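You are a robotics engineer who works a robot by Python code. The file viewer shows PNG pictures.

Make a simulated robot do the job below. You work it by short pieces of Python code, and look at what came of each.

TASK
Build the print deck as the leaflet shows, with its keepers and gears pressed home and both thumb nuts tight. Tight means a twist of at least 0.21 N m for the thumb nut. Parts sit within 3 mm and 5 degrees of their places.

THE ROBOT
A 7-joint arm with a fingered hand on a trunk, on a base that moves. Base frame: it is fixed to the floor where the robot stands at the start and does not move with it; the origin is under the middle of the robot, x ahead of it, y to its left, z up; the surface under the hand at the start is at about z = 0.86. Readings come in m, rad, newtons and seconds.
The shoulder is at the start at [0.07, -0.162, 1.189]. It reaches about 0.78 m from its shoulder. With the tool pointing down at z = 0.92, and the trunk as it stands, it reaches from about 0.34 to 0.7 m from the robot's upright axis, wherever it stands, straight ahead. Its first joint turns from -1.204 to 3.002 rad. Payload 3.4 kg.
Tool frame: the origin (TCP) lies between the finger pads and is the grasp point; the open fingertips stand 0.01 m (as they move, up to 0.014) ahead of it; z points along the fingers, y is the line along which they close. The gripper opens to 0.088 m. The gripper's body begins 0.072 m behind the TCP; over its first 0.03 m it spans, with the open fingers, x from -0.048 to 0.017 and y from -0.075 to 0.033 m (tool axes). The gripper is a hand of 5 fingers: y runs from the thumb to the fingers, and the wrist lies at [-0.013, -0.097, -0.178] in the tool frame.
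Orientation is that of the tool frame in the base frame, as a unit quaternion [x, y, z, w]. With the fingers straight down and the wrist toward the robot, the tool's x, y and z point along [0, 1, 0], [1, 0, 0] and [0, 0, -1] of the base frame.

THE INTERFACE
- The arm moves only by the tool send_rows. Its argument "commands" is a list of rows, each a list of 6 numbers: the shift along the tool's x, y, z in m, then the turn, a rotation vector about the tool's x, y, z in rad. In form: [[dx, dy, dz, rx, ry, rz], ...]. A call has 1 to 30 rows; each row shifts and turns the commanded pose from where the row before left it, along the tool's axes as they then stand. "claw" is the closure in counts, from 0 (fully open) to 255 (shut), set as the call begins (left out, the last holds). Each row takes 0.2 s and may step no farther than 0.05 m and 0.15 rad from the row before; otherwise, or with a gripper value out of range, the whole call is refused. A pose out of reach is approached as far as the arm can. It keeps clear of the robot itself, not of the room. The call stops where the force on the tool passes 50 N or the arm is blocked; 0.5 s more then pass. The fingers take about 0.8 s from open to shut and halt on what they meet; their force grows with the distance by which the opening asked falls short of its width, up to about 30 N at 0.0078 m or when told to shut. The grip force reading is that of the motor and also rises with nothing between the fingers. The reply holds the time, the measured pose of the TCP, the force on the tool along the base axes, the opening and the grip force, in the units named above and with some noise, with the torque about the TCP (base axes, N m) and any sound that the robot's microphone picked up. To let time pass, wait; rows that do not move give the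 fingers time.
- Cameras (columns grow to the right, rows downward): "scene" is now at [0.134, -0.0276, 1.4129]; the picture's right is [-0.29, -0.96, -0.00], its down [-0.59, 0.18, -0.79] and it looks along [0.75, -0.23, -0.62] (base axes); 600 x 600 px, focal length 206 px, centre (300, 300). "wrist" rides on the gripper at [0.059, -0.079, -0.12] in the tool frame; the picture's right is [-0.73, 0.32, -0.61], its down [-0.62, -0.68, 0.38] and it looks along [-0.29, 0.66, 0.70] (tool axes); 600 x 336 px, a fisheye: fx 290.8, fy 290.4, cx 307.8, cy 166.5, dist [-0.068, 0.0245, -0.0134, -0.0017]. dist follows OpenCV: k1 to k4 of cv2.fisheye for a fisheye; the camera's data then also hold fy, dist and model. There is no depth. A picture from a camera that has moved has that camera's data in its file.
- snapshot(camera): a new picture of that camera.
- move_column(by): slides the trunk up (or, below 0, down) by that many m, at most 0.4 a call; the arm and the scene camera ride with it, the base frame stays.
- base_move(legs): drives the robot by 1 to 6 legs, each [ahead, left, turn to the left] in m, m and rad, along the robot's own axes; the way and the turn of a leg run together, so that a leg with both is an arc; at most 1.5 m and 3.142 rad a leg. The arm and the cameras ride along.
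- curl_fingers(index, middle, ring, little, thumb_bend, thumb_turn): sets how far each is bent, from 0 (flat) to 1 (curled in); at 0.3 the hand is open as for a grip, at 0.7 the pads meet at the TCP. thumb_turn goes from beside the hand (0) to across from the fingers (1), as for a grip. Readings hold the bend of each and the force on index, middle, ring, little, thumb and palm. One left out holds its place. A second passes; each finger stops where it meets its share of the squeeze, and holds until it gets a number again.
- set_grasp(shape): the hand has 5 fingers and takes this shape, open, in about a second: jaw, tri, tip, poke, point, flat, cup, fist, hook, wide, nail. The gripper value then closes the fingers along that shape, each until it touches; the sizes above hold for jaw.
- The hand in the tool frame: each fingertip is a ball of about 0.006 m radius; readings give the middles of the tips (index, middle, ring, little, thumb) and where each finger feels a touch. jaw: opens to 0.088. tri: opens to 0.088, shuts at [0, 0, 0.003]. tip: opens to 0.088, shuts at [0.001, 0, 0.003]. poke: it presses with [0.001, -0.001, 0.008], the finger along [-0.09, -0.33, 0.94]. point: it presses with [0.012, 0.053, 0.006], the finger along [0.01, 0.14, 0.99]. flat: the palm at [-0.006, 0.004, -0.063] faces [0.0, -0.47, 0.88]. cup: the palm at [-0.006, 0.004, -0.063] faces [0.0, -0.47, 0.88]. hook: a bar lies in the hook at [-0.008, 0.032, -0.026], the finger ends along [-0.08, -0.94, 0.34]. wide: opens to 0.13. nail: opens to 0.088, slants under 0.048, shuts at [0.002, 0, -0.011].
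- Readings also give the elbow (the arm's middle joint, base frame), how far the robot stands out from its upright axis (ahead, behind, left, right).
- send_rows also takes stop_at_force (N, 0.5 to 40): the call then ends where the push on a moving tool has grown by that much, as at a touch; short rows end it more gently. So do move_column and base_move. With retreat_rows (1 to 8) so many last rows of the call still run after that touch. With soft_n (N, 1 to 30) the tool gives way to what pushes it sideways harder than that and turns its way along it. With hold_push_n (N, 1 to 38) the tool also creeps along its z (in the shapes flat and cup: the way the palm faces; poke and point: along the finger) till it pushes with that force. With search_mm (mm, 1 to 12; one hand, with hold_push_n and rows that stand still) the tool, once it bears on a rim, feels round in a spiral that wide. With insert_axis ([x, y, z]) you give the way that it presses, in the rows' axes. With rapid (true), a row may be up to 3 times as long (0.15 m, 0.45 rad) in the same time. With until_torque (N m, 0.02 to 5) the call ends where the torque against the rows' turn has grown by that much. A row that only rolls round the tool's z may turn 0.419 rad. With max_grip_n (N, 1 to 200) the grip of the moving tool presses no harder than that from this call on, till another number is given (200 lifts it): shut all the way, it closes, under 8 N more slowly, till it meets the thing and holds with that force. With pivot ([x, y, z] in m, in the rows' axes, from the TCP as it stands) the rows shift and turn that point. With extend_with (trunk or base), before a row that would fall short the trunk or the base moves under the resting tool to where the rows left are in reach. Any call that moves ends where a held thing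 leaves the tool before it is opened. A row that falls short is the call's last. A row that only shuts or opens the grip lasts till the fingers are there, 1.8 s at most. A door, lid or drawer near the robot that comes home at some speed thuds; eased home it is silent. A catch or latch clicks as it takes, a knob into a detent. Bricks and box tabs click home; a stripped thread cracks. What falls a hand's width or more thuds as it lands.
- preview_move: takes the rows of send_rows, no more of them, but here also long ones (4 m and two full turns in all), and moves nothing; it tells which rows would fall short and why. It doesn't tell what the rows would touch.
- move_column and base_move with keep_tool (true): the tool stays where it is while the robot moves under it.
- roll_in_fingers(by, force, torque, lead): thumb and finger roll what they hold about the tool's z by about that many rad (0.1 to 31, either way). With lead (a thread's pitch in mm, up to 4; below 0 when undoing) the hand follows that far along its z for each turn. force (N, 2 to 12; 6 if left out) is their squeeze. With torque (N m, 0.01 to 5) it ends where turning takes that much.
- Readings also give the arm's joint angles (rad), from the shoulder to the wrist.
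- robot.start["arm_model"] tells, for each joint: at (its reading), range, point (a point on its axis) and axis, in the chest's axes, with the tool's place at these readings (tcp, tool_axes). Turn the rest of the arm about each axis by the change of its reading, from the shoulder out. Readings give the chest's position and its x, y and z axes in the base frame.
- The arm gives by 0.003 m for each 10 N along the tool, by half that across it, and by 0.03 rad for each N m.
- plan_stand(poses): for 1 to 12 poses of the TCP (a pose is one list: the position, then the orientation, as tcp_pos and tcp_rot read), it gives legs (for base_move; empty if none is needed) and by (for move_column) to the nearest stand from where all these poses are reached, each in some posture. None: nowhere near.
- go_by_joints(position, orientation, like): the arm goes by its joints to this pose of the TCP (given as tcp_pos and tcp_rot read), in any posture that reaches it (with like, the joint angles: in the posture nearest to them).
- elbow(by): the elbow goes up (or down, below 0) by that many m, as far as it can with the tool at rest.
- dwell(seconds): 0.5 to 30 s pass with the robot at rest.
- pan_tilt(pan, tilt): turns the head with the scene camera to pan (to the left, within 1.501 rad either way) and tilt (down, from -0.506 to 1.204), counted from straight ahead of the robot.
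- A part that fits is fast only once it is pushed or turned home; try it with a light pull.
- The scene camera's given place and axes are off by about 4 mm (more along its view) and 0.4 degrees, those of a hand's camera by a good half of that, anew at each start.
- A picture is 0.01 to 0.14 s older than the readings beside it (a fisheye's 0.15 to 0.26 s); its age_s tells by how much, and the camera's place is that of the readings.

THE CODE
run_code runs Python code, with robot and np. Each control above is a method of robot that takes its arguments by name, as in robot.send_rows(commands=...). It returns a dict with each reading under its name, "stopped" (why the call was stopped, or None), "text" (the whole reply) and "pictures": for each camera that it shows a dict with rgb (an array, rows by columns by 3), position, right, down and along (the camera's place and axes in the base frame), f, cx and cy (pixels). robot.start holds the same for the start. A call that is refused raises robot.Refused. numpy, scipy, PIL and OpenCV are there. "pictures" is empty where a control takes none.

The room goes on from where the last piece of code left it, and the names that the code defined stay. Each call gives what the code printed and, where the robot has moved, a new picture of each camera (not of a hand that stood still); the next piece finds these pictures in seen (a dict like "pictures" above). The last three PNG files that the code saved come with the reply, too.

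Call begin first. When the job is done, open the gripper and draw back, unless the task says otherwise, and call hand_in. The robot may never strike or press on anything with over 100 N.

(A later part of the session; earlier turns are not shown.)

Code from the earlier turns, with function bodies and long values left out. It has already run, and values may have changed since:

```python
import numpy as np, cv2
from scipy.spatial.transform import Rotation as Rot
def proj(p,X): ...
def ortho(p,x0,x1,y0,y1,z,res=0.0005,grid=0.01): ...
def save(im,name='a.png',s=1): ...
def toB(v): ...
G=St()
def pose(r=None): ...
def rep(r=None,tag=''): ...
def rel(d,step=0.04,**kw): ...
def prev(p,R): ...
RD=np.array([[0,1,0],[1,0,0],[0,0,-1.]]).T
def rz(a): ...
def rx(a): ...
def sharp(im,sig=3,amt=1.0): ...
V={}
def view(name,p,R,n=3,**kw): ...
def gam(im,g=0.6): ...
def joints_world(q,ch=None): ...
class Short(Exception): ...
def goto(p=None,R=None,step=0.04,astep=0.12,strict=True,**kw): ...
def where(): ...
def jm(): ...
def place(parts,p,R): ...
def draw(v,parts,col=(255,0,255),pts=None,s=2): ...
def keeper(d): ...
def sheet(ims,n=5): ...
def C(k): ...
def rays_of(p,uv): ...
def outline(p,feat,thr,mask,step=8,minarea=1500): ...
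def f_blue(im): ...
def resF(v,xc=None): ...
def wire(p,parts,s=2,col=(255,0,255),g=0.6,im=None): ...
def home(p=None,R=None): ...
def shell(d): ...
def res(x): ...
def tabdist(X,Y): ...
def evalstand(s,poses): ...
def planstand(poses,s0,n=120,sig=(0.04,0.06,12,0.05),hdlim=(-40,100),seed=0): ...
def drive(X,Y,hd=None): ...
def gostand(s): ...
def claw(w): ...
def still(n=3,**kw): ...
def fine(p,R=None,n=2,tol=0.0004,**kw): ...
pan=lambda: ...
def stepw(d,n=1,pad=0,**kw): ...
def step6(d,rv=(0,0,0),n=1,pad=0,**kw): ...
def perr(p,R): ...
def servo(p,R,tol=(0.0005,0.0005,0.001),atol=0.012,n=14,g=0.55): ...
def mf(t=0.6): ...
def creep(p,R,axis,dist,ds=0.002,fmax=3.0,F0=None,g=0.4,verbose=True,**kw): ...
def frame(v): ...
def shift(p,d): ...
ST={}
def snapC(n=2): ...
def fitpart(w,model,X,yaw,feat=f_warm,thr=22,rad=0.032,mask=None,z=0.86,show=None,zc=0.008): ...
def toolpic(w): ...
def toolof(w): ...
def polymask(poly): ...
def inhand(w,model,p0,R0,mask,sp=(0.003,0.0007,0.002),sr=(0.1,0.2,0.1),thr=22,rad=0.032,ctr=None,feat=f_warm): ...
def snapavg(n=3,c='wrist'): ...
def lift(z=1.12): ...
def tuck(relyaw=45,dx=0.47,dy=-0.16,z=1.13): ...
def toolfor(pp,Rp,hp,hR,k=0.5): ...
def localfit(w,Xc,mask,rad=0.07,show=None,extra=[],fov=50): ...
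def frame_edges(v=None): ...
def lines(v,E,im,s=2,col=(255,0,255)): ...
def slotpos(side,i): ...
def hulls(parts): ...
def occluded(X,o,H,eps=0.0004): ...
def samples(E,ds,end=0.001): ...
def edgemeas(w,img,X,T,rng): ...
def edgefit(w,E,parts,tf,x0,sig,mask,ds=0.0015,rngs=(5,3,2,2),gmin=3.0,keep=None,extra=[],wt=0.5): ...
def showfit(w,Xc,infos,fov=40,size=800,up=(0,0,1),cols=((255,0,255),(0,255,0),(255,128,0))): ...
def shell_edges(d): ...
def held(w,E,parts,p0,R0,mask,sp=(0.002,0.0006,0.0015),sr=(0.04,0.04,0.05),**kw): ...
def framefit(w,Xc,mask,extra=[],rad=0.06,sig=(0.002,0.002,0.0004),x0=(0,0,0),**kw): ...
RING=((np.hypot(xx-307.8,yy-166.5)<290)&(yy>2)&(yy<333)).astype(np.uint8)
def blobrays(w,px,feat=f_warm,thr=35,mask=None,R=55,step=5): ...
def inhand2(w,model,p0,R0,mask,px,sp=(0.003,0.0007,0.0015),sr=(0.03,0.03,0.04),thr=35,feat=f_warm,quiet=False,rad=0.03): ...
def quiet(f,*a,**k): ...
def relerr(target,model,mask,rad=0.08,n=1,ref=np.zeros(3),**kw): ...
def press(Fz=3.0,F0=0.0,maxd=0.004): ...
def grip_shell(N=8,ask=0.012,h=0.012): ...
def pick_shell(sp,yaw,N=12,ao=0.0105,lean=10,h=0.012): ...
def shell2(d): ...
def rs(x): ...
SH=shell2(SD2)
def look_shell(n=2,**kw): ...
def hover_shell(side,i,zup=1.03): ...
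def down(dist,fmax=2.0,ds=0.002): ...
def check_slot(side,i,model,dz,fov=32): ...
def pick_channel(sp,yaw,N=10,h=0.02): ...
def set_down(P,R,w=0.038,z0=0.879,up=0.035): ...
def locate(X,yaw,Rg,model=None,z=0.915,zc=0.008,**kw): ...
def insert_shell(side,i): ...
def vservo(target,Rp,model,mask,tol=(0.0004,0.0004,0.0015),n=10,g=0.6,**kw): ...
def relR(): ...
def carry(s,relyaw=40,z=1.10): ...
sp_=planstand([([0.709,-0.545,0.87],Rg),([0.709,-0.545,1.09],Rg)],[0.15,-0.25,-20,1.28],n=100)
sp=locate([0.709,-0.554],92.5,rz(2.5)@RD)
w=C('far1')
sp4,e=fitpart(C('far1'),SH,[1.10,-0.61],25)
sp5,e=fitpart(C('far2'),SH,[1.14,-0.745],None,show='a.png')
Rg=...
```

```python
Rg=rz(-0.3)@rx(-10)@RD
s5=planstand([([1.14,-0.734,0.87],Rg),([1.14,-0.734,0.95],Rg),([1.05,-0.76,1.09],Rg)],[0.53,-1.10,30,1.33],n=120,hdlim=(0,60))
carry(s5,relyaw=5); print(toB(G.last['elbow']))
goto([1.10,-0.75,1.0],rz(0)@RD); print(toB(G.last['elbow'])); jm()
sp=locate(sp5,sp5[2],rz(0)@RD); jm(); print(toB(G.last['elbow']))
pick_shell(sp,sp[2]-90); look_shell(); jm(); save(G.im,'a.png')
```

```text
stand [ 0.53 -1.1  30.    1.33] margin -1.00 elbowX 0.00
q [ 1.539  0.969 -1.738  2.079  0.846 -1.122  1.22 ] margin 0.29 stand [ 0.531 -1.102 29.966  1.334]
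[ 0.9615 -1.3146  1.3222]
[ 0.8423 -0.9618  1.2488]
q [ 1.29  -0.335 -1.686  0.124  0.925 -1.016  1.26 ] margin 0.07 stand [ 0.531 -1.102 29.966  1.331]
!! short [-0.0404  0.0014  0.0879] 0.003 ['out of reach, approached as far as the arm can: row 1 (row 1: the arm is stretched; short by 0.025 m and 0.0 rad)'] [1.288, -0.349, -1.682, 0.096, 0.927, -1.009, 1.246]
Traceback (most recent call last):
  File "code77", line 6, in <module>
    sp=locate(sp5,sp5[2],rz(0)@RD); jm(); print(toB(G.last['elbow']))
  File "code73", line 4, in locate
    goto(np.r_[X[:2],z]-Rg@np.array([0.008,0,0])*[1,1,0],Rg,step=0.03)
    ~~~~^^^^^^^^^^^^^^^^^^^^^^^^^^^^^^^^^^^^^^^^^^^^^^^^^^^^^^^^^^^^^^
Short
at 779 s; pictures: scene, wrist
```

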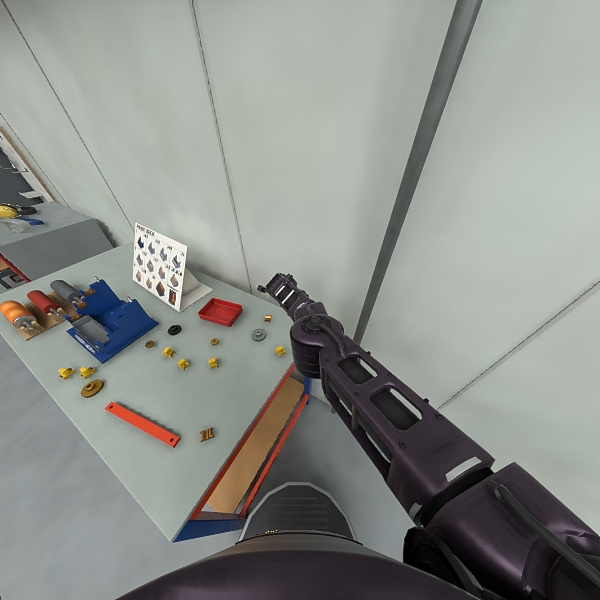

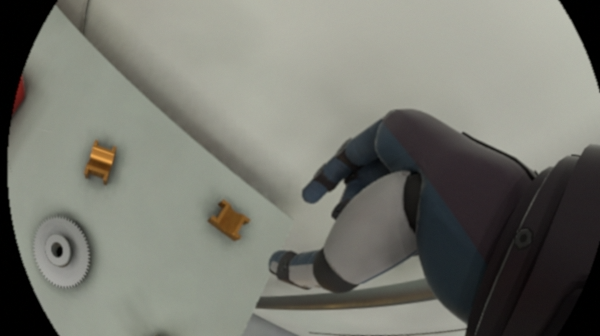

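```python
def planstand(poses,s0,n=120,sig=(0.04,0.06,12,0.05),hdlim=(-40,100),seed=0,need=0.25,elx=1.04):
    rg=np.random.default_rng(seed); best=np.array(s0,float); s0=best.copy()
    def sc(s):
        if tabdist(s[0],s[1])<0.288 or s[0]>0.9 or not 1.05<s[3]<1.44 or not hdlim[0]<=s[2]<=hdlim[1]: return -9
        m,ex,qs=evalstand(s,poses); return min(m,0.75)-8*max(0,ex-elx)-0.02*np.linalg.norm((s-s0)/np.array([.1,.1,30,.1]))
    bs=sc(best)
    for i in range(n):
        s=best+rg.normal(size=4)*np.array(sig)*(2 if bs<-0.5 else 1-0.7*i/n); v=sc(s)
        if v>bs: best,bs=s,v
    m,ex,qs=evalstand(best,poses); print('stand',np.round(best,3),'margin %.2f elbowX %.2f'%(m,ex)); assert m>need; return best
goto([1.0,-0.80,1.09],rz(20)@RD); jm()
s5=planstand([([1.14,-0.734,0.87],Rg),([1.14,-0.734,0.95],Rg)],[0.6,-1.10,40,1.27],n=150,hdlim=(0,80),elx=1.05)
m,ex,qs=evalstand(s5,[([1.14,-0.734,0.87],Rg)]); print(qs,joints_world(qs[0],(np.array([s5[0],s5[1],s5[3]]),rz(s5[2]))))
```

```text
q [ 1.6    0.215 -1.927  1.588  0.909 -1.283  1.763] margin 0.13 stand [ 0.531 -1.102 29.966  1.355]
stand [ 0.59  -1.096 77.115  1.392] margin 0.29 elbowX 1.01
[array([ 0.9191,  0.5819, -1.802 ,  0.509 ,  0.9814, -0.9383,  1.7519])] [[ 0.6964 -1.0495  1.3921]
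 [ 0.7613 -1.0643  1.3922]
 [ 0.8247 -1.0157  1.3454]
 [ 0.952  -0.889   1.2216]
 [ 1.     -0.8361  1.1696]
 [ 1.0432 -0.715   1.0473]
 [ 1.0763 -0.7228  1.0041]]
at 781 s; pictures: scene, wrist
```

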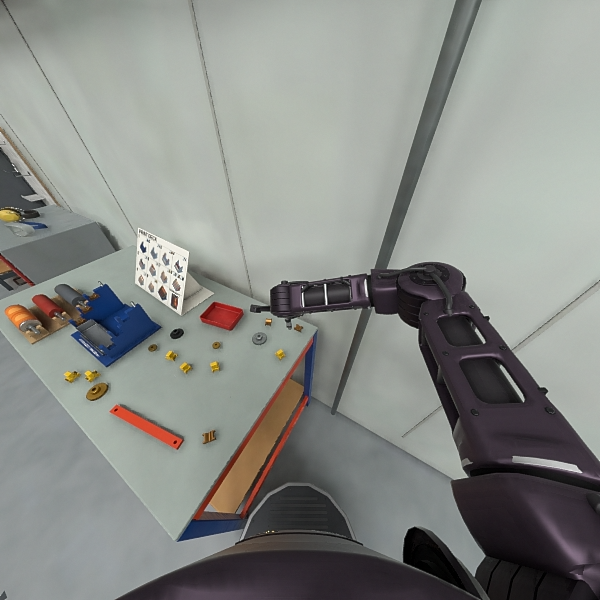

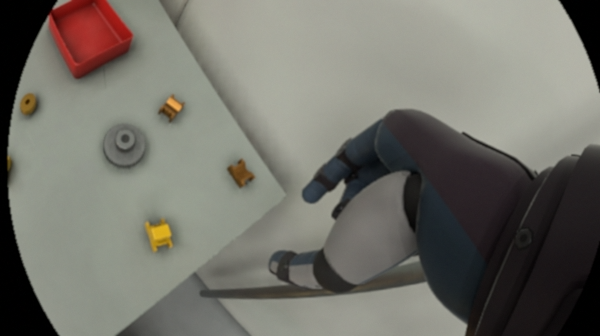

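```python
goto([0.98,-0.93,1.10],rz(30)@RD); gostand(s5); jm(); print(toB(G.last['elbow']),pose()[0])
goto([1.06,-0.73,1.02],rz(45)@RD); jm(); print(toB(G.last['elbow']))
goto([1.125,-0.745,0.94],rz(15)@RD); jm(); print(toB(G.last['elbow']))
sp=locate(sp5,sp5[2],rz(0)@RD); jm(); print(toB(G.last['elbow']))
print(prev([1.14,-0.734,0.87],Rg)[:200])
pick_shell(sp,sp[2]-90); look_shell(); jm(); save(G.im,'a.png')
```

```text
q [ 1.772  0.637 -2.077  2.147  0.792 -1.194  1.761] margin 0.22 stand [ 0.589 -1.094 77.177  1.39 ]
[ 0.9784 -0.8449  1.4289] [ 0.7696 -0.6451  1.146 ]
q [ 1.464  1.225 -2.149  1.817  0.504 -0.887  1.775] margin 0.42 stand [ 0.589 -1.094 77.177  1.389]
[ 1.0639 -1.0023  1.3575]
q [ 1.206  1.031 -2.066  1.389  0.639 -0.923  2.129] margin 0.49 stand [ 0.589 -1.094 77.177  1.389]
[ 1.04   -0.958   1.3108]
located [ 1.1381 -0.7434 90.0929] res 0.14
q [ 1.136  0.927 -2.051  1.19   0.796 -0.963  2.234] margin 0.45 stand [ 0.589 -1.094 77.177  1.39 ]
[ 1.0289 -0.9377  1.2899]
every row is in reach
fingertips at the last pose, as now bent (base frame): [[0.851, -1.08, 0.868], [0.826, -1.07, 0.911], [0.819, -1.081, 0.92], [0.816, -1.088, 0.927], [0.806, -1.064, 0.868]]
   d [-0.8  0.1 -6.9] F [0.1 0.5 4.3]
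 t=804 p [ 1.1373 -0.7331  0.8702] F [0.1 0.7 3.7] T [-0.   -0.05  0.  ] w 0.0341 ff [2.9, 0.1, 0.0, 0.0, 1.7, 0.0] stop: None 
 t=807 p [ 1.1373 -0.733   0.8702] F [ 0.9 -0.8  3.5] T [-0.   -0.08 -0.02] w 0.02 ff [14.7, 0.0, 0.0, 0.0, 11.1, 0.0] stop: None 
[[0.001, 0.0152, 0.0026], [-0.0068, -0.0019, -0.0499], [-0.0208, -0.0053, -0.0536], [-0.0304, -0.0054, -0.0593], [0.0006, -0.0163, 0.0021]]
 t=809 p [ 1.1389 -0.7347  0.8819] F [-0.1 -0.1 -0.3] T [ 0.   -0.01 -0.01] w 0.0192 ff [11.2, 0.0, 0.0, 0.0, 11.1, 0.1] stop: None 
[-0.4116  0.0241 -0.91  ] [[0.0005, 0.0151, 0.0033], [-0.0079, -0.002, -0.0492], [-0.0212, -0.0041, -0.055], [-0.0302, -0.0037, -0.0596], [0.0013, -0.016, 0.0024]]
in hand: p [-6.7 -0.1 12.4] rot [1.4 4.8 3.4] res 0.21 n 85
q [ 1.026  0.663 -1.995  0.717  1.045 -0.969  1.881] margin 0.44 stand [ 0.589 -1.094 77.177  1.39 ]
at 810 s; pictures: scene, wrist, a.png
```

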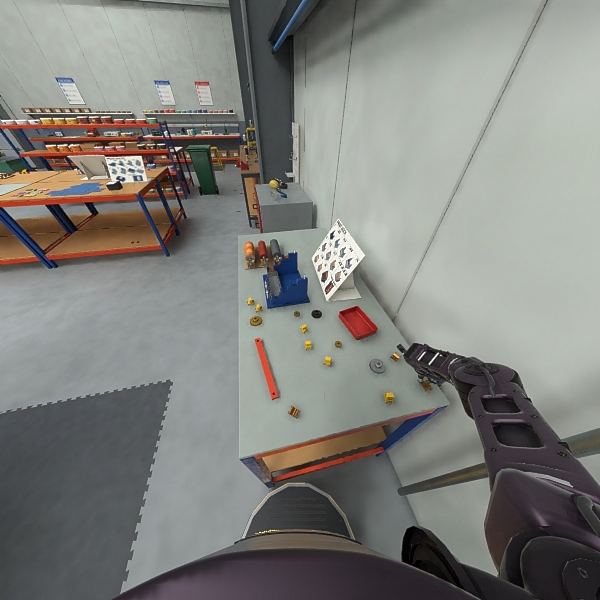

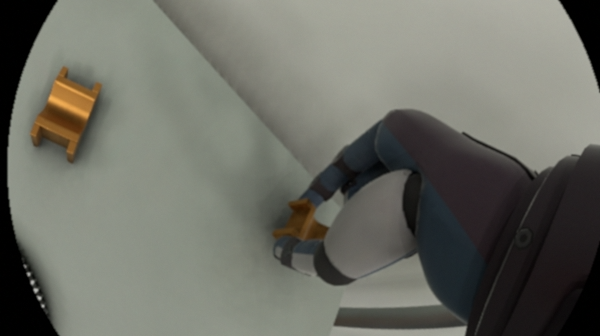

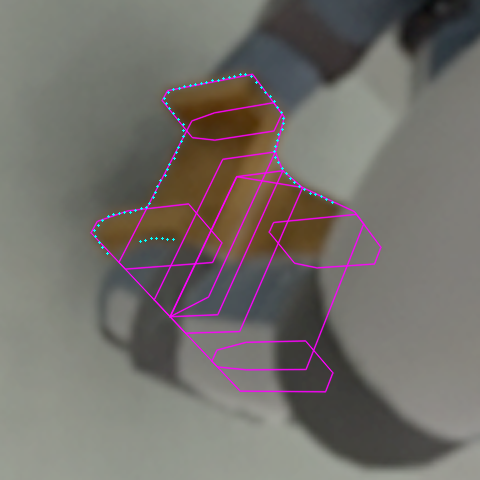

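```python
def turnto(yaw):
    R=pose()[1]; return rz(yaw-np.degrees(np.arctan2(R[1,1],R[0,1])))@R
rel([0,0,0.04],step=0.02); goto([1.03,-0.72,1.03],turnto(50),step=0.03,astep=0.1); goto([0.88,-0.62,1.10],turnto(95),step=0.03,astep=0.1); jm()
drive(0.40,-1.12,55); drive(0.16,-1.10,50); rep()
gostand(ST['R']); jm(); look_shell()
insert_shell('R',0)
```

```text
q [ 1.625  0.852 -2.084  1.887  0.709 -0.848  1.121] margin 0.48 stand [ 0.589 -1.094 77.177  1.4  ]
 t=821 p [ 0.6403 -0.8113  1.0995] F [ 0.5 -0.7 -0.6] T [0.02 0.01 0.02] w 0.0186 ff [11.6, 0.0, 0.0, 0.1, 11.8, 0.0] stop: None 
q [ 1.691  0.873 -2.07   1.932  0.777 -0.888  1.079] margin 0.5 stand [ 0.175 -0.328 31.914  1.369]
in hand: p [-7.8  0.3 11.7] rot [-1.5  1.7  1.8] res 0.63 n 110
q [ 1.356  0.867 -2.082  1.733  0.848 -0.346  0.241] margin 0.35 stand [ 0.175 -0.328 31.914  1.366]
in hand: p [-6.9 -0.1 12. ] rot [0.3 5.1 1.4] res 0.16 n 80
  it 0 err mm [-3.8  1.3 -7.1] deg [ 2.2 -3.3 -0. ] shift [-2.1 -1.   1.4] res 0.41 n 202
  it 2 err mm [-0.  -0.3 -0.6] deg [ 0.1 -0.5 -0.2] shift [-2.7 -1.1  1.2] res 0.38 n 205
  down 35.3 of 36.0 mm F [ 0.5 -0.2  1.5] T [ 0.02  0.03 -0.02] [11.7, 0.0, 0.1, 0.1, 11.6, 0.1]  []
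frame shift [-0.25 -0.82  1.01] sd [0.13 0.17 0.42] res 0.46 n 330
at 845 s; pictures: scene, wrist, a.png
```

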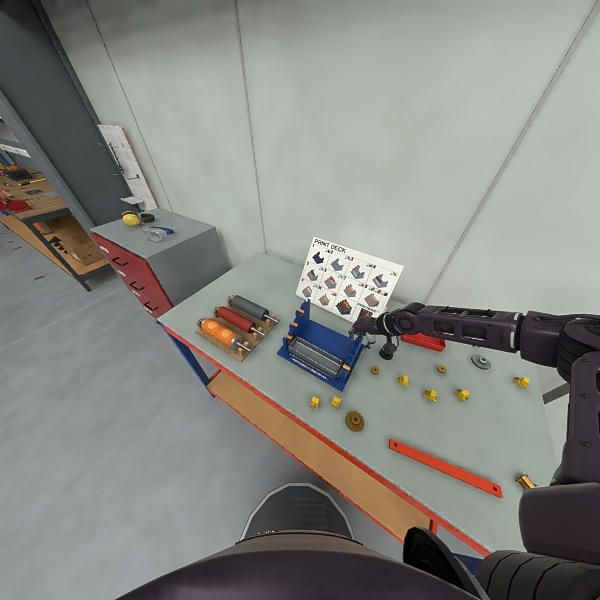

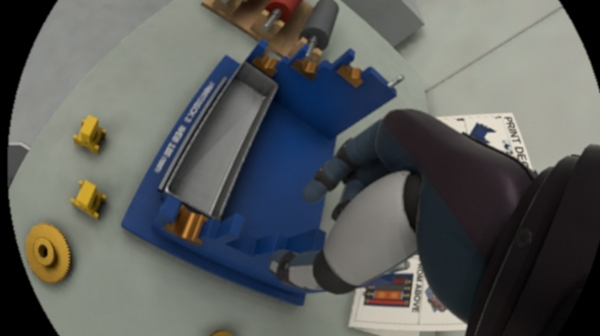

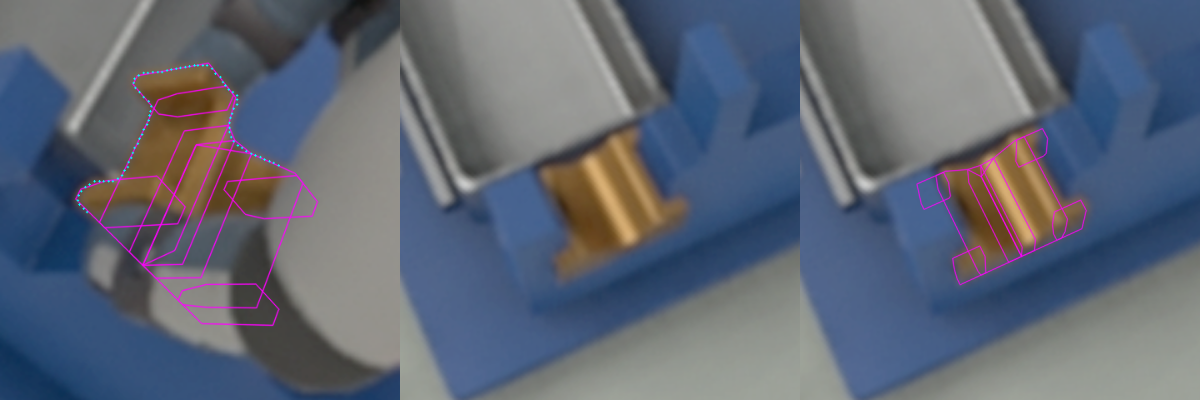

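```python
def toside(s,relyaw=30):
    carry([0.16,-1.11,50,s[3]],relyaw); drive(0.40,-1.12,min(s[2],70)); gostand(s); jm()
def tofront(s):
    drive(0.40,-1.12,55); drive(0.16,-1.10,50); gostand(s); jm()
s4=[0.586,-1.099,86,1.29]
toside(s4,25); print(toB(G.last['elbow']),pose()[0])
goto([1.0,-0.62,1.03],rz(115)@RD); jm(); print(toB(G.last['elbow']))
goto([1.085,-0.61,0.95],rz(115)@RD); jm(); print(toB(G.last['elbow']))
sp=locate(sp4,sp4[2],rz(115)@RD); jm(); print(toB(G.last['elbow']))
pick_shell(sp,sp[2]+90); look_shell(); jm(); save(G.im,'a.png')
```

```text
q [ 1.871  0.993 -1.995  2.025  1.203 -0.831  0.761] margin 0.49 stand [ 0.163 -1.11  49.561  1.292]
q [ 1.869  0.993 -1.997  2.023  1.203 -0.829  0.761] margin 0.49 stand [ 0.583 -1.096 86.23   1.291]
[ 1.0068 -0.8702  1.3342] [ 0.7776 -0.607   1.101 ]
q [ 1.592  1.306 -1.911  1.484  1.934 -0.658 -0.532] margin 0.65 stand [ 0.583 -1.095 86.23   1.299]
[ 1.0472 -0.9511  1.2895]
q [ 1.257  1.119 -1.742  0.874  2.423 -0.761 -1.182] margin 0.44 stand [ 0.583 -1.095 86.23   1.289]
[ 1.0241 -0.9091  1.2347]
located [ 1.0997 -0.6095 25.2129] res 0.26
q [ 1.103  0.911 -1.609  0.391  2.559 -0.946 -1.445] margin 0.3 stand [ 0.583 -1.095 86.23   1.289]
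[ 0.9925 -0.8657  1.1936]
   d [-0.4 -0.7 -7.1] F [-0.2  0.2  1.7]
 t=877 p [ 1.09   -0.6146  0.87  ] F [-0.3  0.5  2.3] T [ 0.05  0.02 -0.01] w 0.0356 ff [2.1, 0.0, 0.0, 0.1, 0.0, 0.0] stop: None 
 t=881 p [ 1.0919 -0.6139  0.8697] F [0.7 0.1 0. ] T [ 0.01  0.03 -0.04] w 0.0191 ff [12.6, 0.1, 0.0, 0.0, 11.5, 0.0] stop: None 
[[-0.0001, 0.0143, 0.0029], [-0.0072, -0.0019, -0.0491], [-0.0206, -0.004, -0.0552], [-0.0308, -0.0047, -0.0598], [0.0, -0.0175, 0.0022]]
 t=883 p [ 1.0916 -0.6134  0.8814] F [-0.   0.7 -0.4] T [ 0.    0.   -0.03] w 0.0186 ff [11.5, 0.1, 0.0, 0.0, 11.5, 0.1] stop: None 
[-0.056  -0.0516 -0.51  ] [[0.0013, 0.0154, 0.004], [-0.0072, -0.0019, -0.0491], [-0.0208, -0.0031, -0.0544], [-0.0308, -0.0047, -0.0598], [0.0002, -0.0156, 0.0016]]
in hand: p [-5.   0.1 12.1] rot [1.2 3.3 0.7] res 0.14 n 86
q [ 0.96   1.079 -1.504  0.881  2.309 -0.517 -1.29 ] margin 0.52 stand [ 0.583 -1.095 86.23   1.29 ]
at 883 s; pictures: scene, wrist, a.png
```

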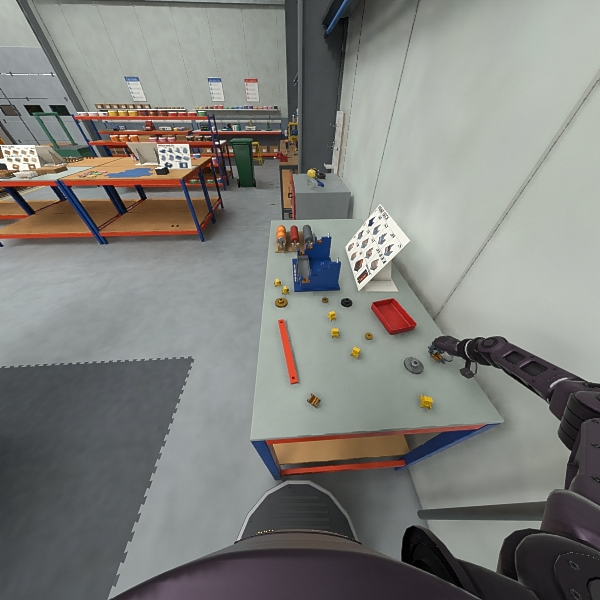

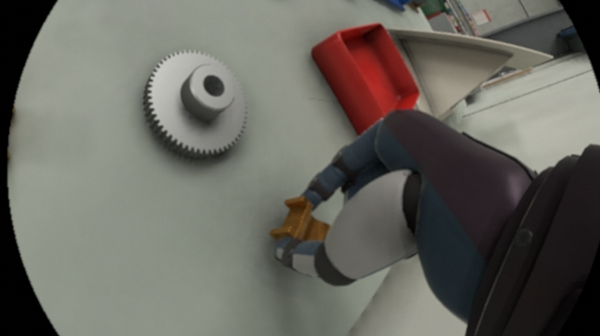

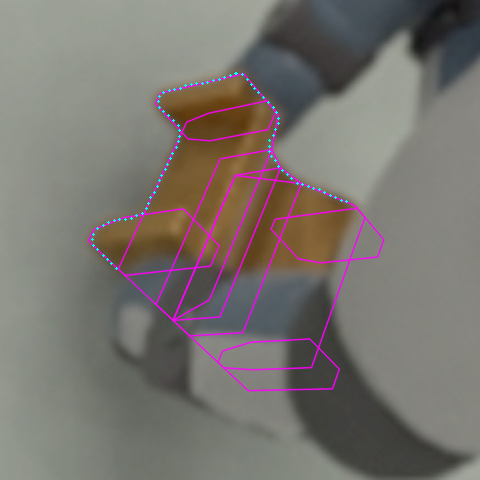

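```python
V['gg1']=snapavg(3)
rel([0,0,0.05],step=0.02); V['gg2']=snapavg(2); look_shell()
goto([1.03,-0.62,1.0],step=0.03); goto([0.86,-0.62,1.10],turnto(110),step=0.03,astep=0.1); look_shell(); jm()
tofront(ST['R'])
insert_shell('R',1)
```

```text
in hand: p [-5.1  0.1 12.3] rot [1.7 4.1 0.7] res 0.20 n 85
in hand: p [-5.1  0.4 12.5] rot [0.5 3.2 0.9] res 0.26 n 90
q [ 1.569  1.218 -1.632  2.08   1.068 -1.018  0.534] margin 0.4 stand [ 0.583 -1.095 86.23   1.294]
q [ 1.573  1.218 -1.628  2.082  1.073 -1.023  0.532] margin 0.39 stand [ 0.158 -0.321 31.971  1.369]
q [ 1.21   0.932 -1.731  1.581  1.353 -0.443 -0.405] margin 0.44 stand [ 0.158 -0.321 31.971  1.368]
in hand: p [-4.2 -0.3 11.8] rot [0.8 4.1 2. ] res 0.20 n 92
  it 0 err mm [-0.1  0.7 -6.7] deg [ 0.  -0.9  1.2] shift [-0.2  0.   0. ] res 0.58 n 285
  it 2 err mm [-0.   0.5 -1.4] deg [ 0.1 -0.3  0.2] shift [ 0.4 -0.8  1.6] res 0.68 n 292
  down 34.9 of 36.0 mm F [-1.8  0.3  0.4] T [-0.03 -0.04  0.  ] [10.8, 0.0, 0.1, 1.8, 11.4, 0.0] stopped in row 18: the force on the tool []
frame shift [-0.26  0.97  1.07] sd [0.11 0.16 0.4 ] res 0.51 n 357
at 920 s; pictures: scene, wrist, a.png
```

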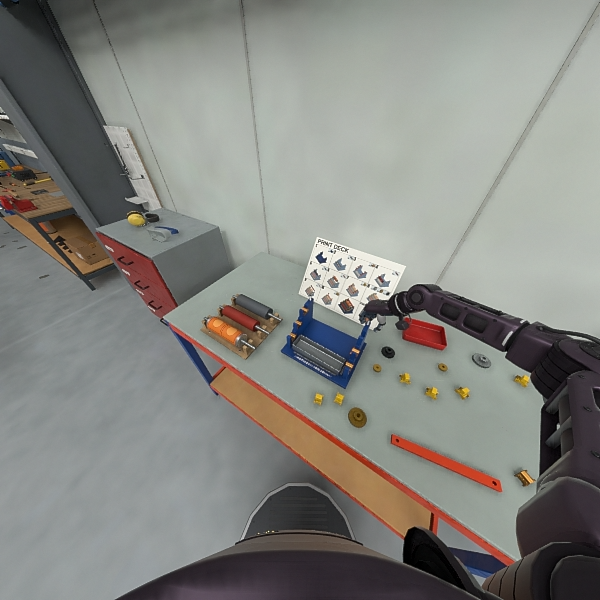

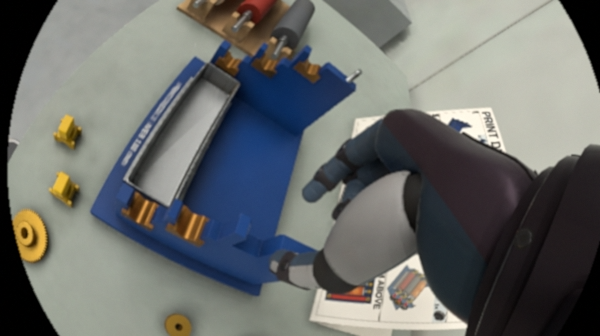

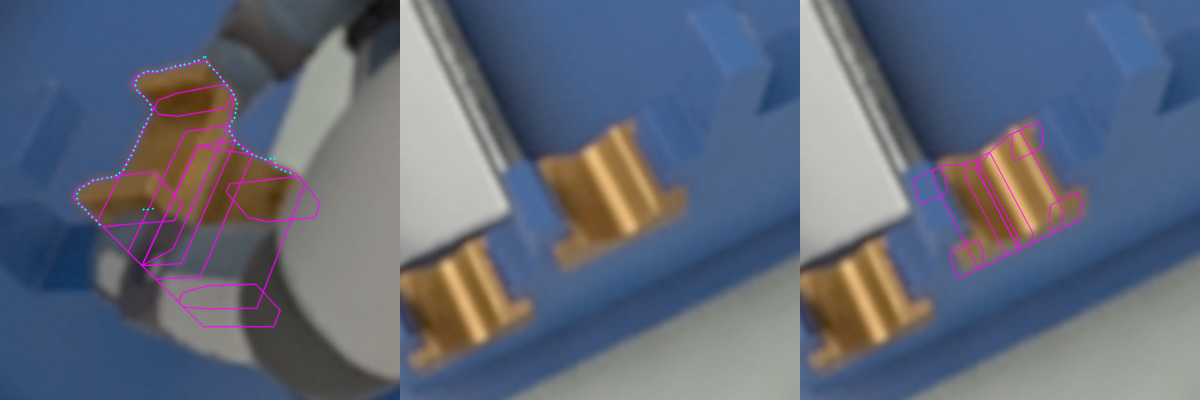

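```python
Rg=rz(133)@rx(-10)@RD
s3=planstand([([0.65,-0.732,0.87],Rg),([0.657,-0.725,1.0],rz(133)@RD)],[0.35,-1.15,75,1.32],n=100)
carry([0.16,-1.11,50,s3[3]],40); gostand(s3); jm()
goto([0.66,-0.72,1.03],rz(133)@RD); jm()
sp=locate([0.657,-0.725],None,rz(133)@RD); jm()
ya=(sp[2]+90)%180; print(ya); assert abs(ya-133)<15
pick_shell(sp,ya); look_shell(); jm(); assert G.res<0.5
rel([0,0,0.05],step=0.02); goto([0.66,-0.70,1.10],turnto(110),step=0.03,astep=0.1)
drive(0.16,-1.11,50); gostand(ST['R']); jm()
insert_shell('R',2)
```

```text
stand [ 0.426 -1.156 63.329  1.305] margin 0.65 elbowX 0.86
q [ 1.513  1.026 -1.593  1.932  1.347 -0.883  0.271] margin 0.53 stand [ 0.159 -1.122 50.077  1.309]
q [ 1.511  1.028 -1.593  1.932  1.347 -0.881  0.271] margin 0.53 stand [ 0.428 -1.159 63.083  1.309]
q [ 1.377  0.641 -1.639  1.721  1.492 -0.777 -0.169] margin 0.64 stand [ 0.428 -1.159 62.968  1.308]
located [  0.6554  -0.7235 140.2904] res 0.23
q [ 1.159  0.562 -1.693  1.482  1.461 -0.586 -0.365] margin 0.59 stand [ 0.428 -1.159 62.968  1.308]
50.29038291559695
Traceback (most recent call last):
  File "code83", line 7, in <module>
    ya=(sp[2]+90)%180; print(ya); assert abs(ya-133)<15
                                         ^^^^^^^^^^^^^^
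AssertionError
at 934 s; pictures: scene, wrist
```

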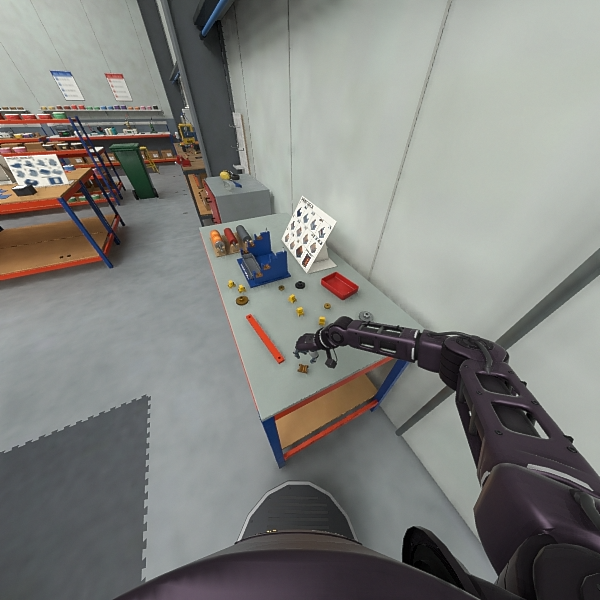

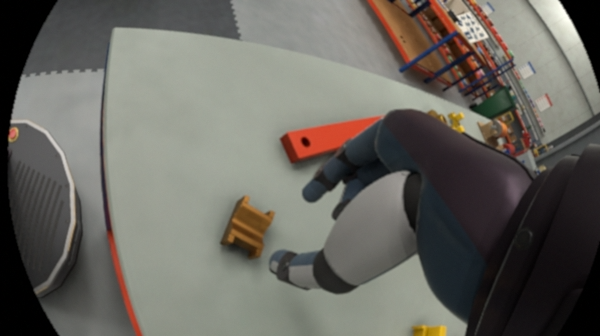

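```python
Rg=rz(50)@rx(-10)@RD
s3=planstand([([0.65,-0.72,0.87],Rg),([0.657,-0.725,1.0],rz(50)@RD)],[0.16,-0.9,20,1.32],n=100)
lift(1.10); goto(None,turnto(100)); drive(0.16,-1.11,50); gostand(s3); jm()
goto([0.66,-0.72,1.03],rz(50)@RD); jm()
sp=locate(sp,sp[2],rz(50)@RD); jm()
pick_shell(sp,sp[2]-90); look_shell(); jm(); assert G.res<0.5
rel([0,0,0.05],step=0.02); carry(ST['R'],40)
insert_shell('R',2)
```

```text
stand [ 0.09  -0.91  40.334  1.36 ] margin 0.66 elbowX 0.53
q [ 1.485  0.658 -1.602  1.963  1.021 -1.038  0.805] margin 0.38 stand [ 0.095 -0.914 39.992  1.358]
q [ 1.251  0.944 -1.627  1.658  0.855 -0.777  0.852] margin 0.64 stand [ 0.095 -0.914 39.992  1.357]
located [  0.658   -0.7245 140.7937] res 0.21
q [ 1.023  0.822 -1.651  1.37   0.675 -0.52   0.918] margin 0.52 stand [ 0.095 -0.914 39.992  1.359]
   d [-0.2  0.  -7.1] F [-0.3 -0.   3.2]
 t=956 p [ 0.6498 -0.718   0.87  ] F [-0.8 -0.3  2.1] T [0.06 0.01 0.  ] w 0.0353 ff [1.5, 0.0, 0.1, 0.0, 0.8, 0.1] stop: None 
 t=960 p [ 0.6501 -0.7186  0.8698] F [ 0.5 -0.6  2. ] T [-0.02 -0.04  0.02] w 0.0201 ff [12.8, 0.0, 0.0, 0.0, 10.8, 0.1] stop: None 
[[0.0014, 0.0144, 0.0025], [-0.0081, -0.0022, -0.0489], [-0.0212, -0.0055, -0.054], [-0.0298, -0.006, -0.0581], [-0.0002, -0.0171, 0.0022]]
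 t=962 p [ 0.6503 -0.7162  0.8822] F [ 0.2  0.2 -0.5] T [ 0.02 -0.02 -0.01] w 0.0195 ff [10.6, 0.0, 0.0, 0.1, 10.5, 0.0] stop: None 
[-0.2917 -0.135  -0.53  ] [[0.0015, 0.0153, 0.0026], [-0.0081, -0.0022, -0.0489], [-0.021, -0.0033, -0.0554], [-0.0308, -0.0058, -0.0591], [0.0009, -0.0165, 0.0022]]
in hand: p [-5.6 -0.2 12.6] rot [0.2 4.5 1.9] res 0.19 n 81
q [ 0.939  0.688 -1.625  1.299  0.394 -0.667  1.038] margin 0.67 stand [ 0.095 -0.914 39.992  1.36 ]
q [ 1.381  1.03  -1.611  2.004  0.979 -0.876  0.417] margin 0.51 stand [ 0.162 -0.328 32.372  1.366]
q [ 1.257  0.939 -1.653  1.497  1.541 -0.545 -0.62 ] margin 0.55 stand [ 0.162 -0.328 32.372  1.369]
in hand: p [-5.5 -0.2 12.5] rot [1.2 5.4 2.3] res 0.28 n 86
  it 0 err mm [-0.  -0.7 -8.4] deg [ 0.6 -0.6  0.9] shift [0.6 0.  0.5] res 0.75 n 281
  it 3 err mm [-0.4 -0.3  0.2] deg [ 0.  -0.3  0.1] shift [-0.7 -0.7  1.3] res 0.44 n 243
  down 34.7 of 36.0 mm F [-0.5  0.5  0.5] T [ 0.   -0.01 -0.01] [11.7, 0.0, 0.1, 0.0, 11.1, 0.0]  []
frame shift [-0.06 -1.04  1.04] sd [0.11 0.16 0.42] res 0.56 n 324
at 988 s; pictures: scene, wrist, a.png
```

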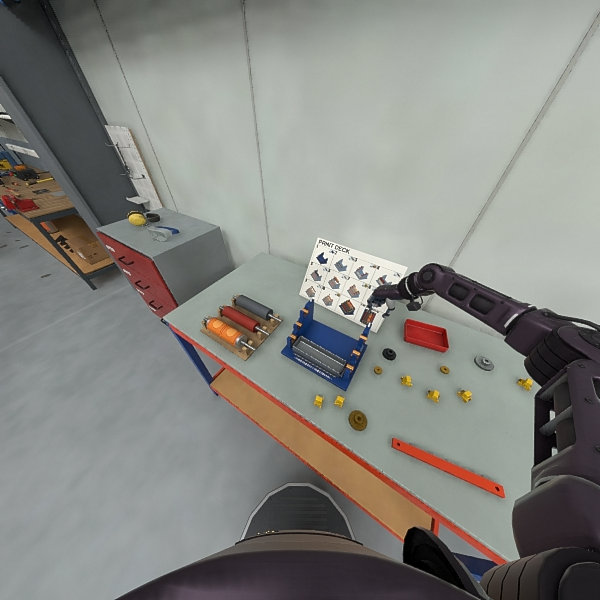

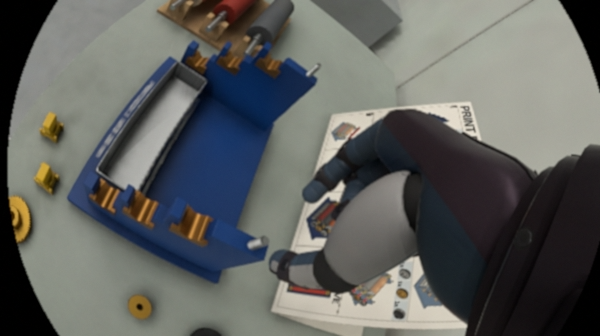

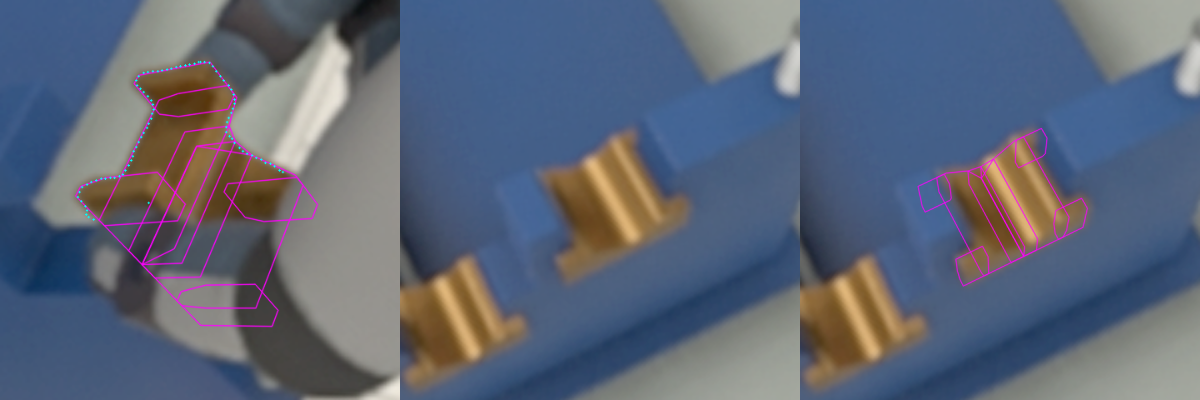

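```python
LIB14=r'''
def cyly(r,y0,y1,n=28):
    t=np.arange(n)*2*np.pi/n; return np.vstack([np.c_[r*np.cos(t),np.full(n,y),r*np.sin(t)] for y in (y0,y1)])
def rev_pts(secs,o,ds=0.002,nring=40,nline=12):
    """edge points and tangents of a body of revolution about y, seen from o (its own axes)"""
    X=[];T=[]; d=np.hypot(o[0],o[2]); ph=np.arctan2(o[2],o[0])
    for y0,y1,r,nl,nr in secs:
        for s in (1,-1):
            a=ph+s*np.arccos(min(1,r/d)); ys=np.linspace(y0,y1,nl+2)[1:-1]
            X.append(np.c_[np.full(nl,r*np.cos(a)),ys,np.full(nl,r*np.sin(a))]); T.append(np.tile([0,1.,0],(nl,1)))
        t=np.arange(nr)*2*np.pi/nr
        for y in (y0,y1):
            X.append(np.c_[r*np.cos(t),np.full(nr,y),r*np.sin(t)]); T.append(np.c_[-np.sin(t),0*t,np.cos(t)])
    return np.vstack(X),np.vstack(T)
def genfit(views,gen,x0,sig,rngs=(5,3,2,2),gmin=3.0,wt=0.5):
    """views: list of (picture, mask, extra parts); gen(x,i,cam position)->(points,tangents,parts or None)"""
    x=np.array(x0,float); x0=x.copy(); sig=np.array(sig,float)
    imgs=[cv2.GaussianBlur(255*(w['rgb'].astype(np.float32)/255)**0.7,(0,0),0.6) for w,_,_ in views]
    for rng in rngs:
        M=[]
        for i,(w,mask,extra) in enumerate(views):
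            X,T,parts=gen(x,i,w['position'],True); u=proj(w,X); ii=np.clip(u.round().astype(int),0,[599,335])
            idx=np.where(mask[ii[:,1],ii[:,0]]>0)[0]; idx=idx[~occluded(X[idx],w['position'],hulls(parts+extra),0.0002)]
            m,n,g=edgemeas(w,imgs[i],X[idx],T[idx],rng); k=g>gmin; M.append((idx[k],m[k],n[k],np.sqrt(np.minimum(g[k]/12,1))))
        W=np.concatenate([m[3] for m in M])
        def r0(x): return np.concatenate([((proj(w,gen(x,i,w['position'],False)[0][M[i][0]])-M[i][1])*M[i][2]).sum(1) for i,(w,_,_) in enumerate(views)])
        for it in range(3):
            e=r0(x); ww=W*wt/np.sqrt(1+(e/(rng*0.3))**2)/0.5
            J=np.array([(r0(x+d)-e)/1e-5 for d in np.eye(len(x))*1e-5]).T*ww[:,None]
            A=J.T@J+np.diag(1/sig**2); x=x-np.linalg.solve(A,J.T@(e*ww)+(x-x0)/sig**2)
    e=r0(x)
    return x,dict(sd=np.sqrt(np.diag(np.linalg.inv(A))),res=np.median(np.abs(e)),n=len(e),Xs=[gen(x,i,w['position'],False)[0][M[i][0]] for i,(w,_,_) in enumerate(views)])
def rsecs(r,d):
    hb,hc,rc,rj,yl,yr=d
    return [(-hb,hb,r,30,70),(hb,hc,rc,6,24),(-hc,-hb,rc,6,24),(hc,yl,rj,10,16),(-yr,-hc,rj,18,16)]
def revgen(secs,p,R,o,full):
    X,T=rev_pts(secs,R.T@(o-p))
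    return X@R.T+p,T@R.T,(place([cyly(s[2],s[0],s[1]) for s in secs],p,R) if full else None)
def dots(w,Xs,s=2,cols=((255,0,255),(0,255,0),(255,128,0))):
    im=cv2.resize(gam(w['rgb'],0.7),None,fx=s,fy=s,interpolation=cv2.INTER_CUBIC)
    for X,col in zip(Xs,cols):
        for c in (proj(w,X)+0.5)*s-0.5: cv2.circle(im,tuple((c*16).astype(int).tolist()),18,col,-1,cv2.LINE_AA,4)
    return im
'''
open('lib14.py','w').write(LIB14); exec(LIB14)
MT=polymask([(300,190),(335,138),(382,105),(420,100),(600,130),(600,336),(440,336),(410,262),(345,294),(312,292),(285,284),(264,270),(268,250),(290,246),(322,247),(330,210),(305,206)])&RING
ks=['r0','r1','r2']; vs=[(C(k),MT,[]) for k in ks]
def gen(x,i,o,full):
    out=[revgen(rsecs(x[12+j],x[15:21]),x[4*j:4*j+3]+x[21+3*i:24+3*i],rz(np.degrees(x[4*j+3])),o,full) for j in range(3)]
    return np.vstack([a[0] for a in out]),np.vstack([a[1] for a in out]),(sum([a[2] for a in out],[]) if full else None)
x0=np.r_[0.643,0.2845,0.912,0, 0.727,0.2845,0.912,0, 0.559,0.2845,0.912,0, 0.024,0.029,0.029, 0.0915,0.108,0.0075,0.005,0.131,0.159,np.zeros(9)]
x,inf=genfit(vs,gen,x0,np.r_[[0.003,0.003,0.003,0.02]*3,[0.002]*9,[0.0007]*9])
x,inf=genfit(vs,gen,x,np.r_[[0.003,0.003,0.003,0.02]*3,[0.002]*9,[0.0007]*9],rngs=(3,2))
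print(x[:12].reshape(3,4),x[12:21]*1000,x[21:]*1000,inf['res'],inf['n'])
save(np.hstack([dots(vs[i][0],[inf['Xs'][i]],2.6)[:760,:800] for i in (1,2)]),'a.png')
```

```text
[[ 0.6437  0.2849  0.9085 -0.0011]
 [ 0.7283  0.2853  0.9086  0.0022]
 [ 0.5606  0.2847  0.9089 -0.0161]] [ 23.9561  27.464   28.6937  92.7712 107.8204   2.682    2.0739 129.9077 157.8548] [ 0.2661  0.1462 -0.0477 -0.8453  0.698  -0.1907  0.7752 -0.773  -0.3025] 0.40024163970557486 2103
at 988 s; pictures: a.png
```

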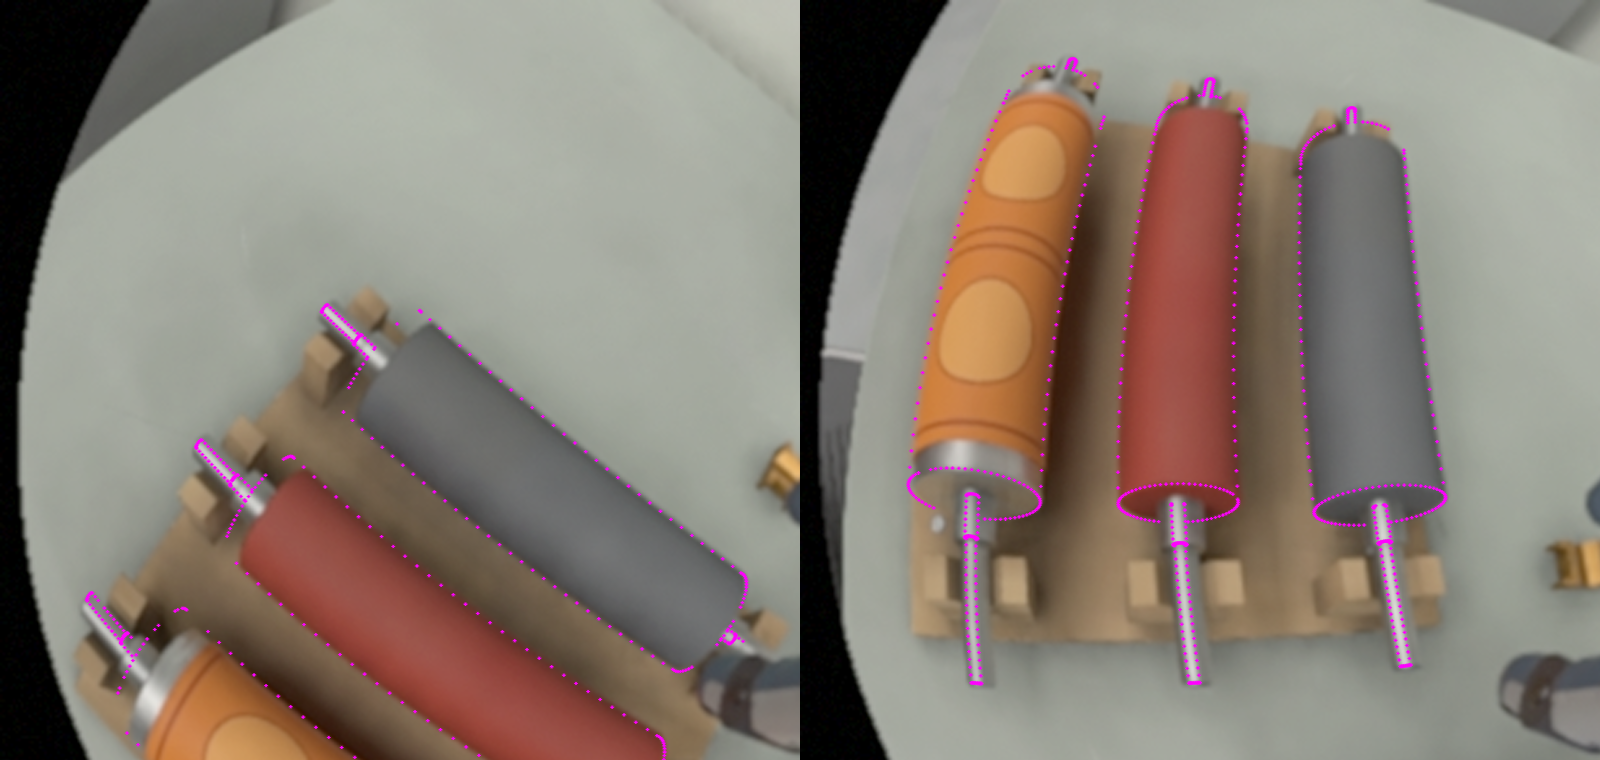

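```python
def rsecs(r,d):
    hb,hc,rc,rj,yl,yr=d
    return [(-hb,hb,r,30,70),(hb,hc,rc,1,24),(-hc,-hb,rc,1,24),(hc,yl,rj,1,16),(-yr,-hc,rj,1,16)]
x0=np.r_[0.6437,0.282,0.909,0, 0.728,0.282,0.909,0, 0.559,0.282,0.909,0, 0.024,0.028,0.029, 0.090,0.106,0.0075,0.005,0.133,0.156,np.zeros(9)]
sg=np.r_[[0.003,0.003,0.003,0.005]*3,[0.002]*5,1e-5,1e-5,0.002,0.002,[0.0007]*9]
x,inf=genfit(vs,gen,x0,sg,rngs=(4,3,2,2))
print(x[:12].reshape(3,4),x[12:21]*1000,x[21:]*1000,inf['res'],inf['n'])
RX=x.copy()
save(np.hstack([dots(vs[i][0],[inf['Xs'][i]],2.6)[:760,:800] for i in (1,2)]),'a.png')
save(np.hstack([sharp(gam(ortho(shift(C('r1'),-x[24:27]),0.615,0.675,0.35,0.43,x[2],0.00012,0.01),0.8),8),sharp(gam(ortho(shift(C('r2'),-x[27:30]),0.615,0.675,0.115,0.205,x[2],0.00012,0.01),0.8),8)]),'b.png')
```

```text
[[0.6443 0.2813 0.9084 0.0028]
 [0.7287 0.2816 0.9081 0.0052]
 [0.5605 0.2814 0.9071 0.0015]] [ 24.2666  27.5478  28.9362  88.7186 105.8033   7.5015   5.0007 133.4575 155.3273] [ 0.2505  0.1956  0.1461 -0.9483  0.4147  0.2235  0.8497 -0.704  -0.555 ] 0.3396885007408195 1739
at 988 s; pictures: a.png, b.png
```

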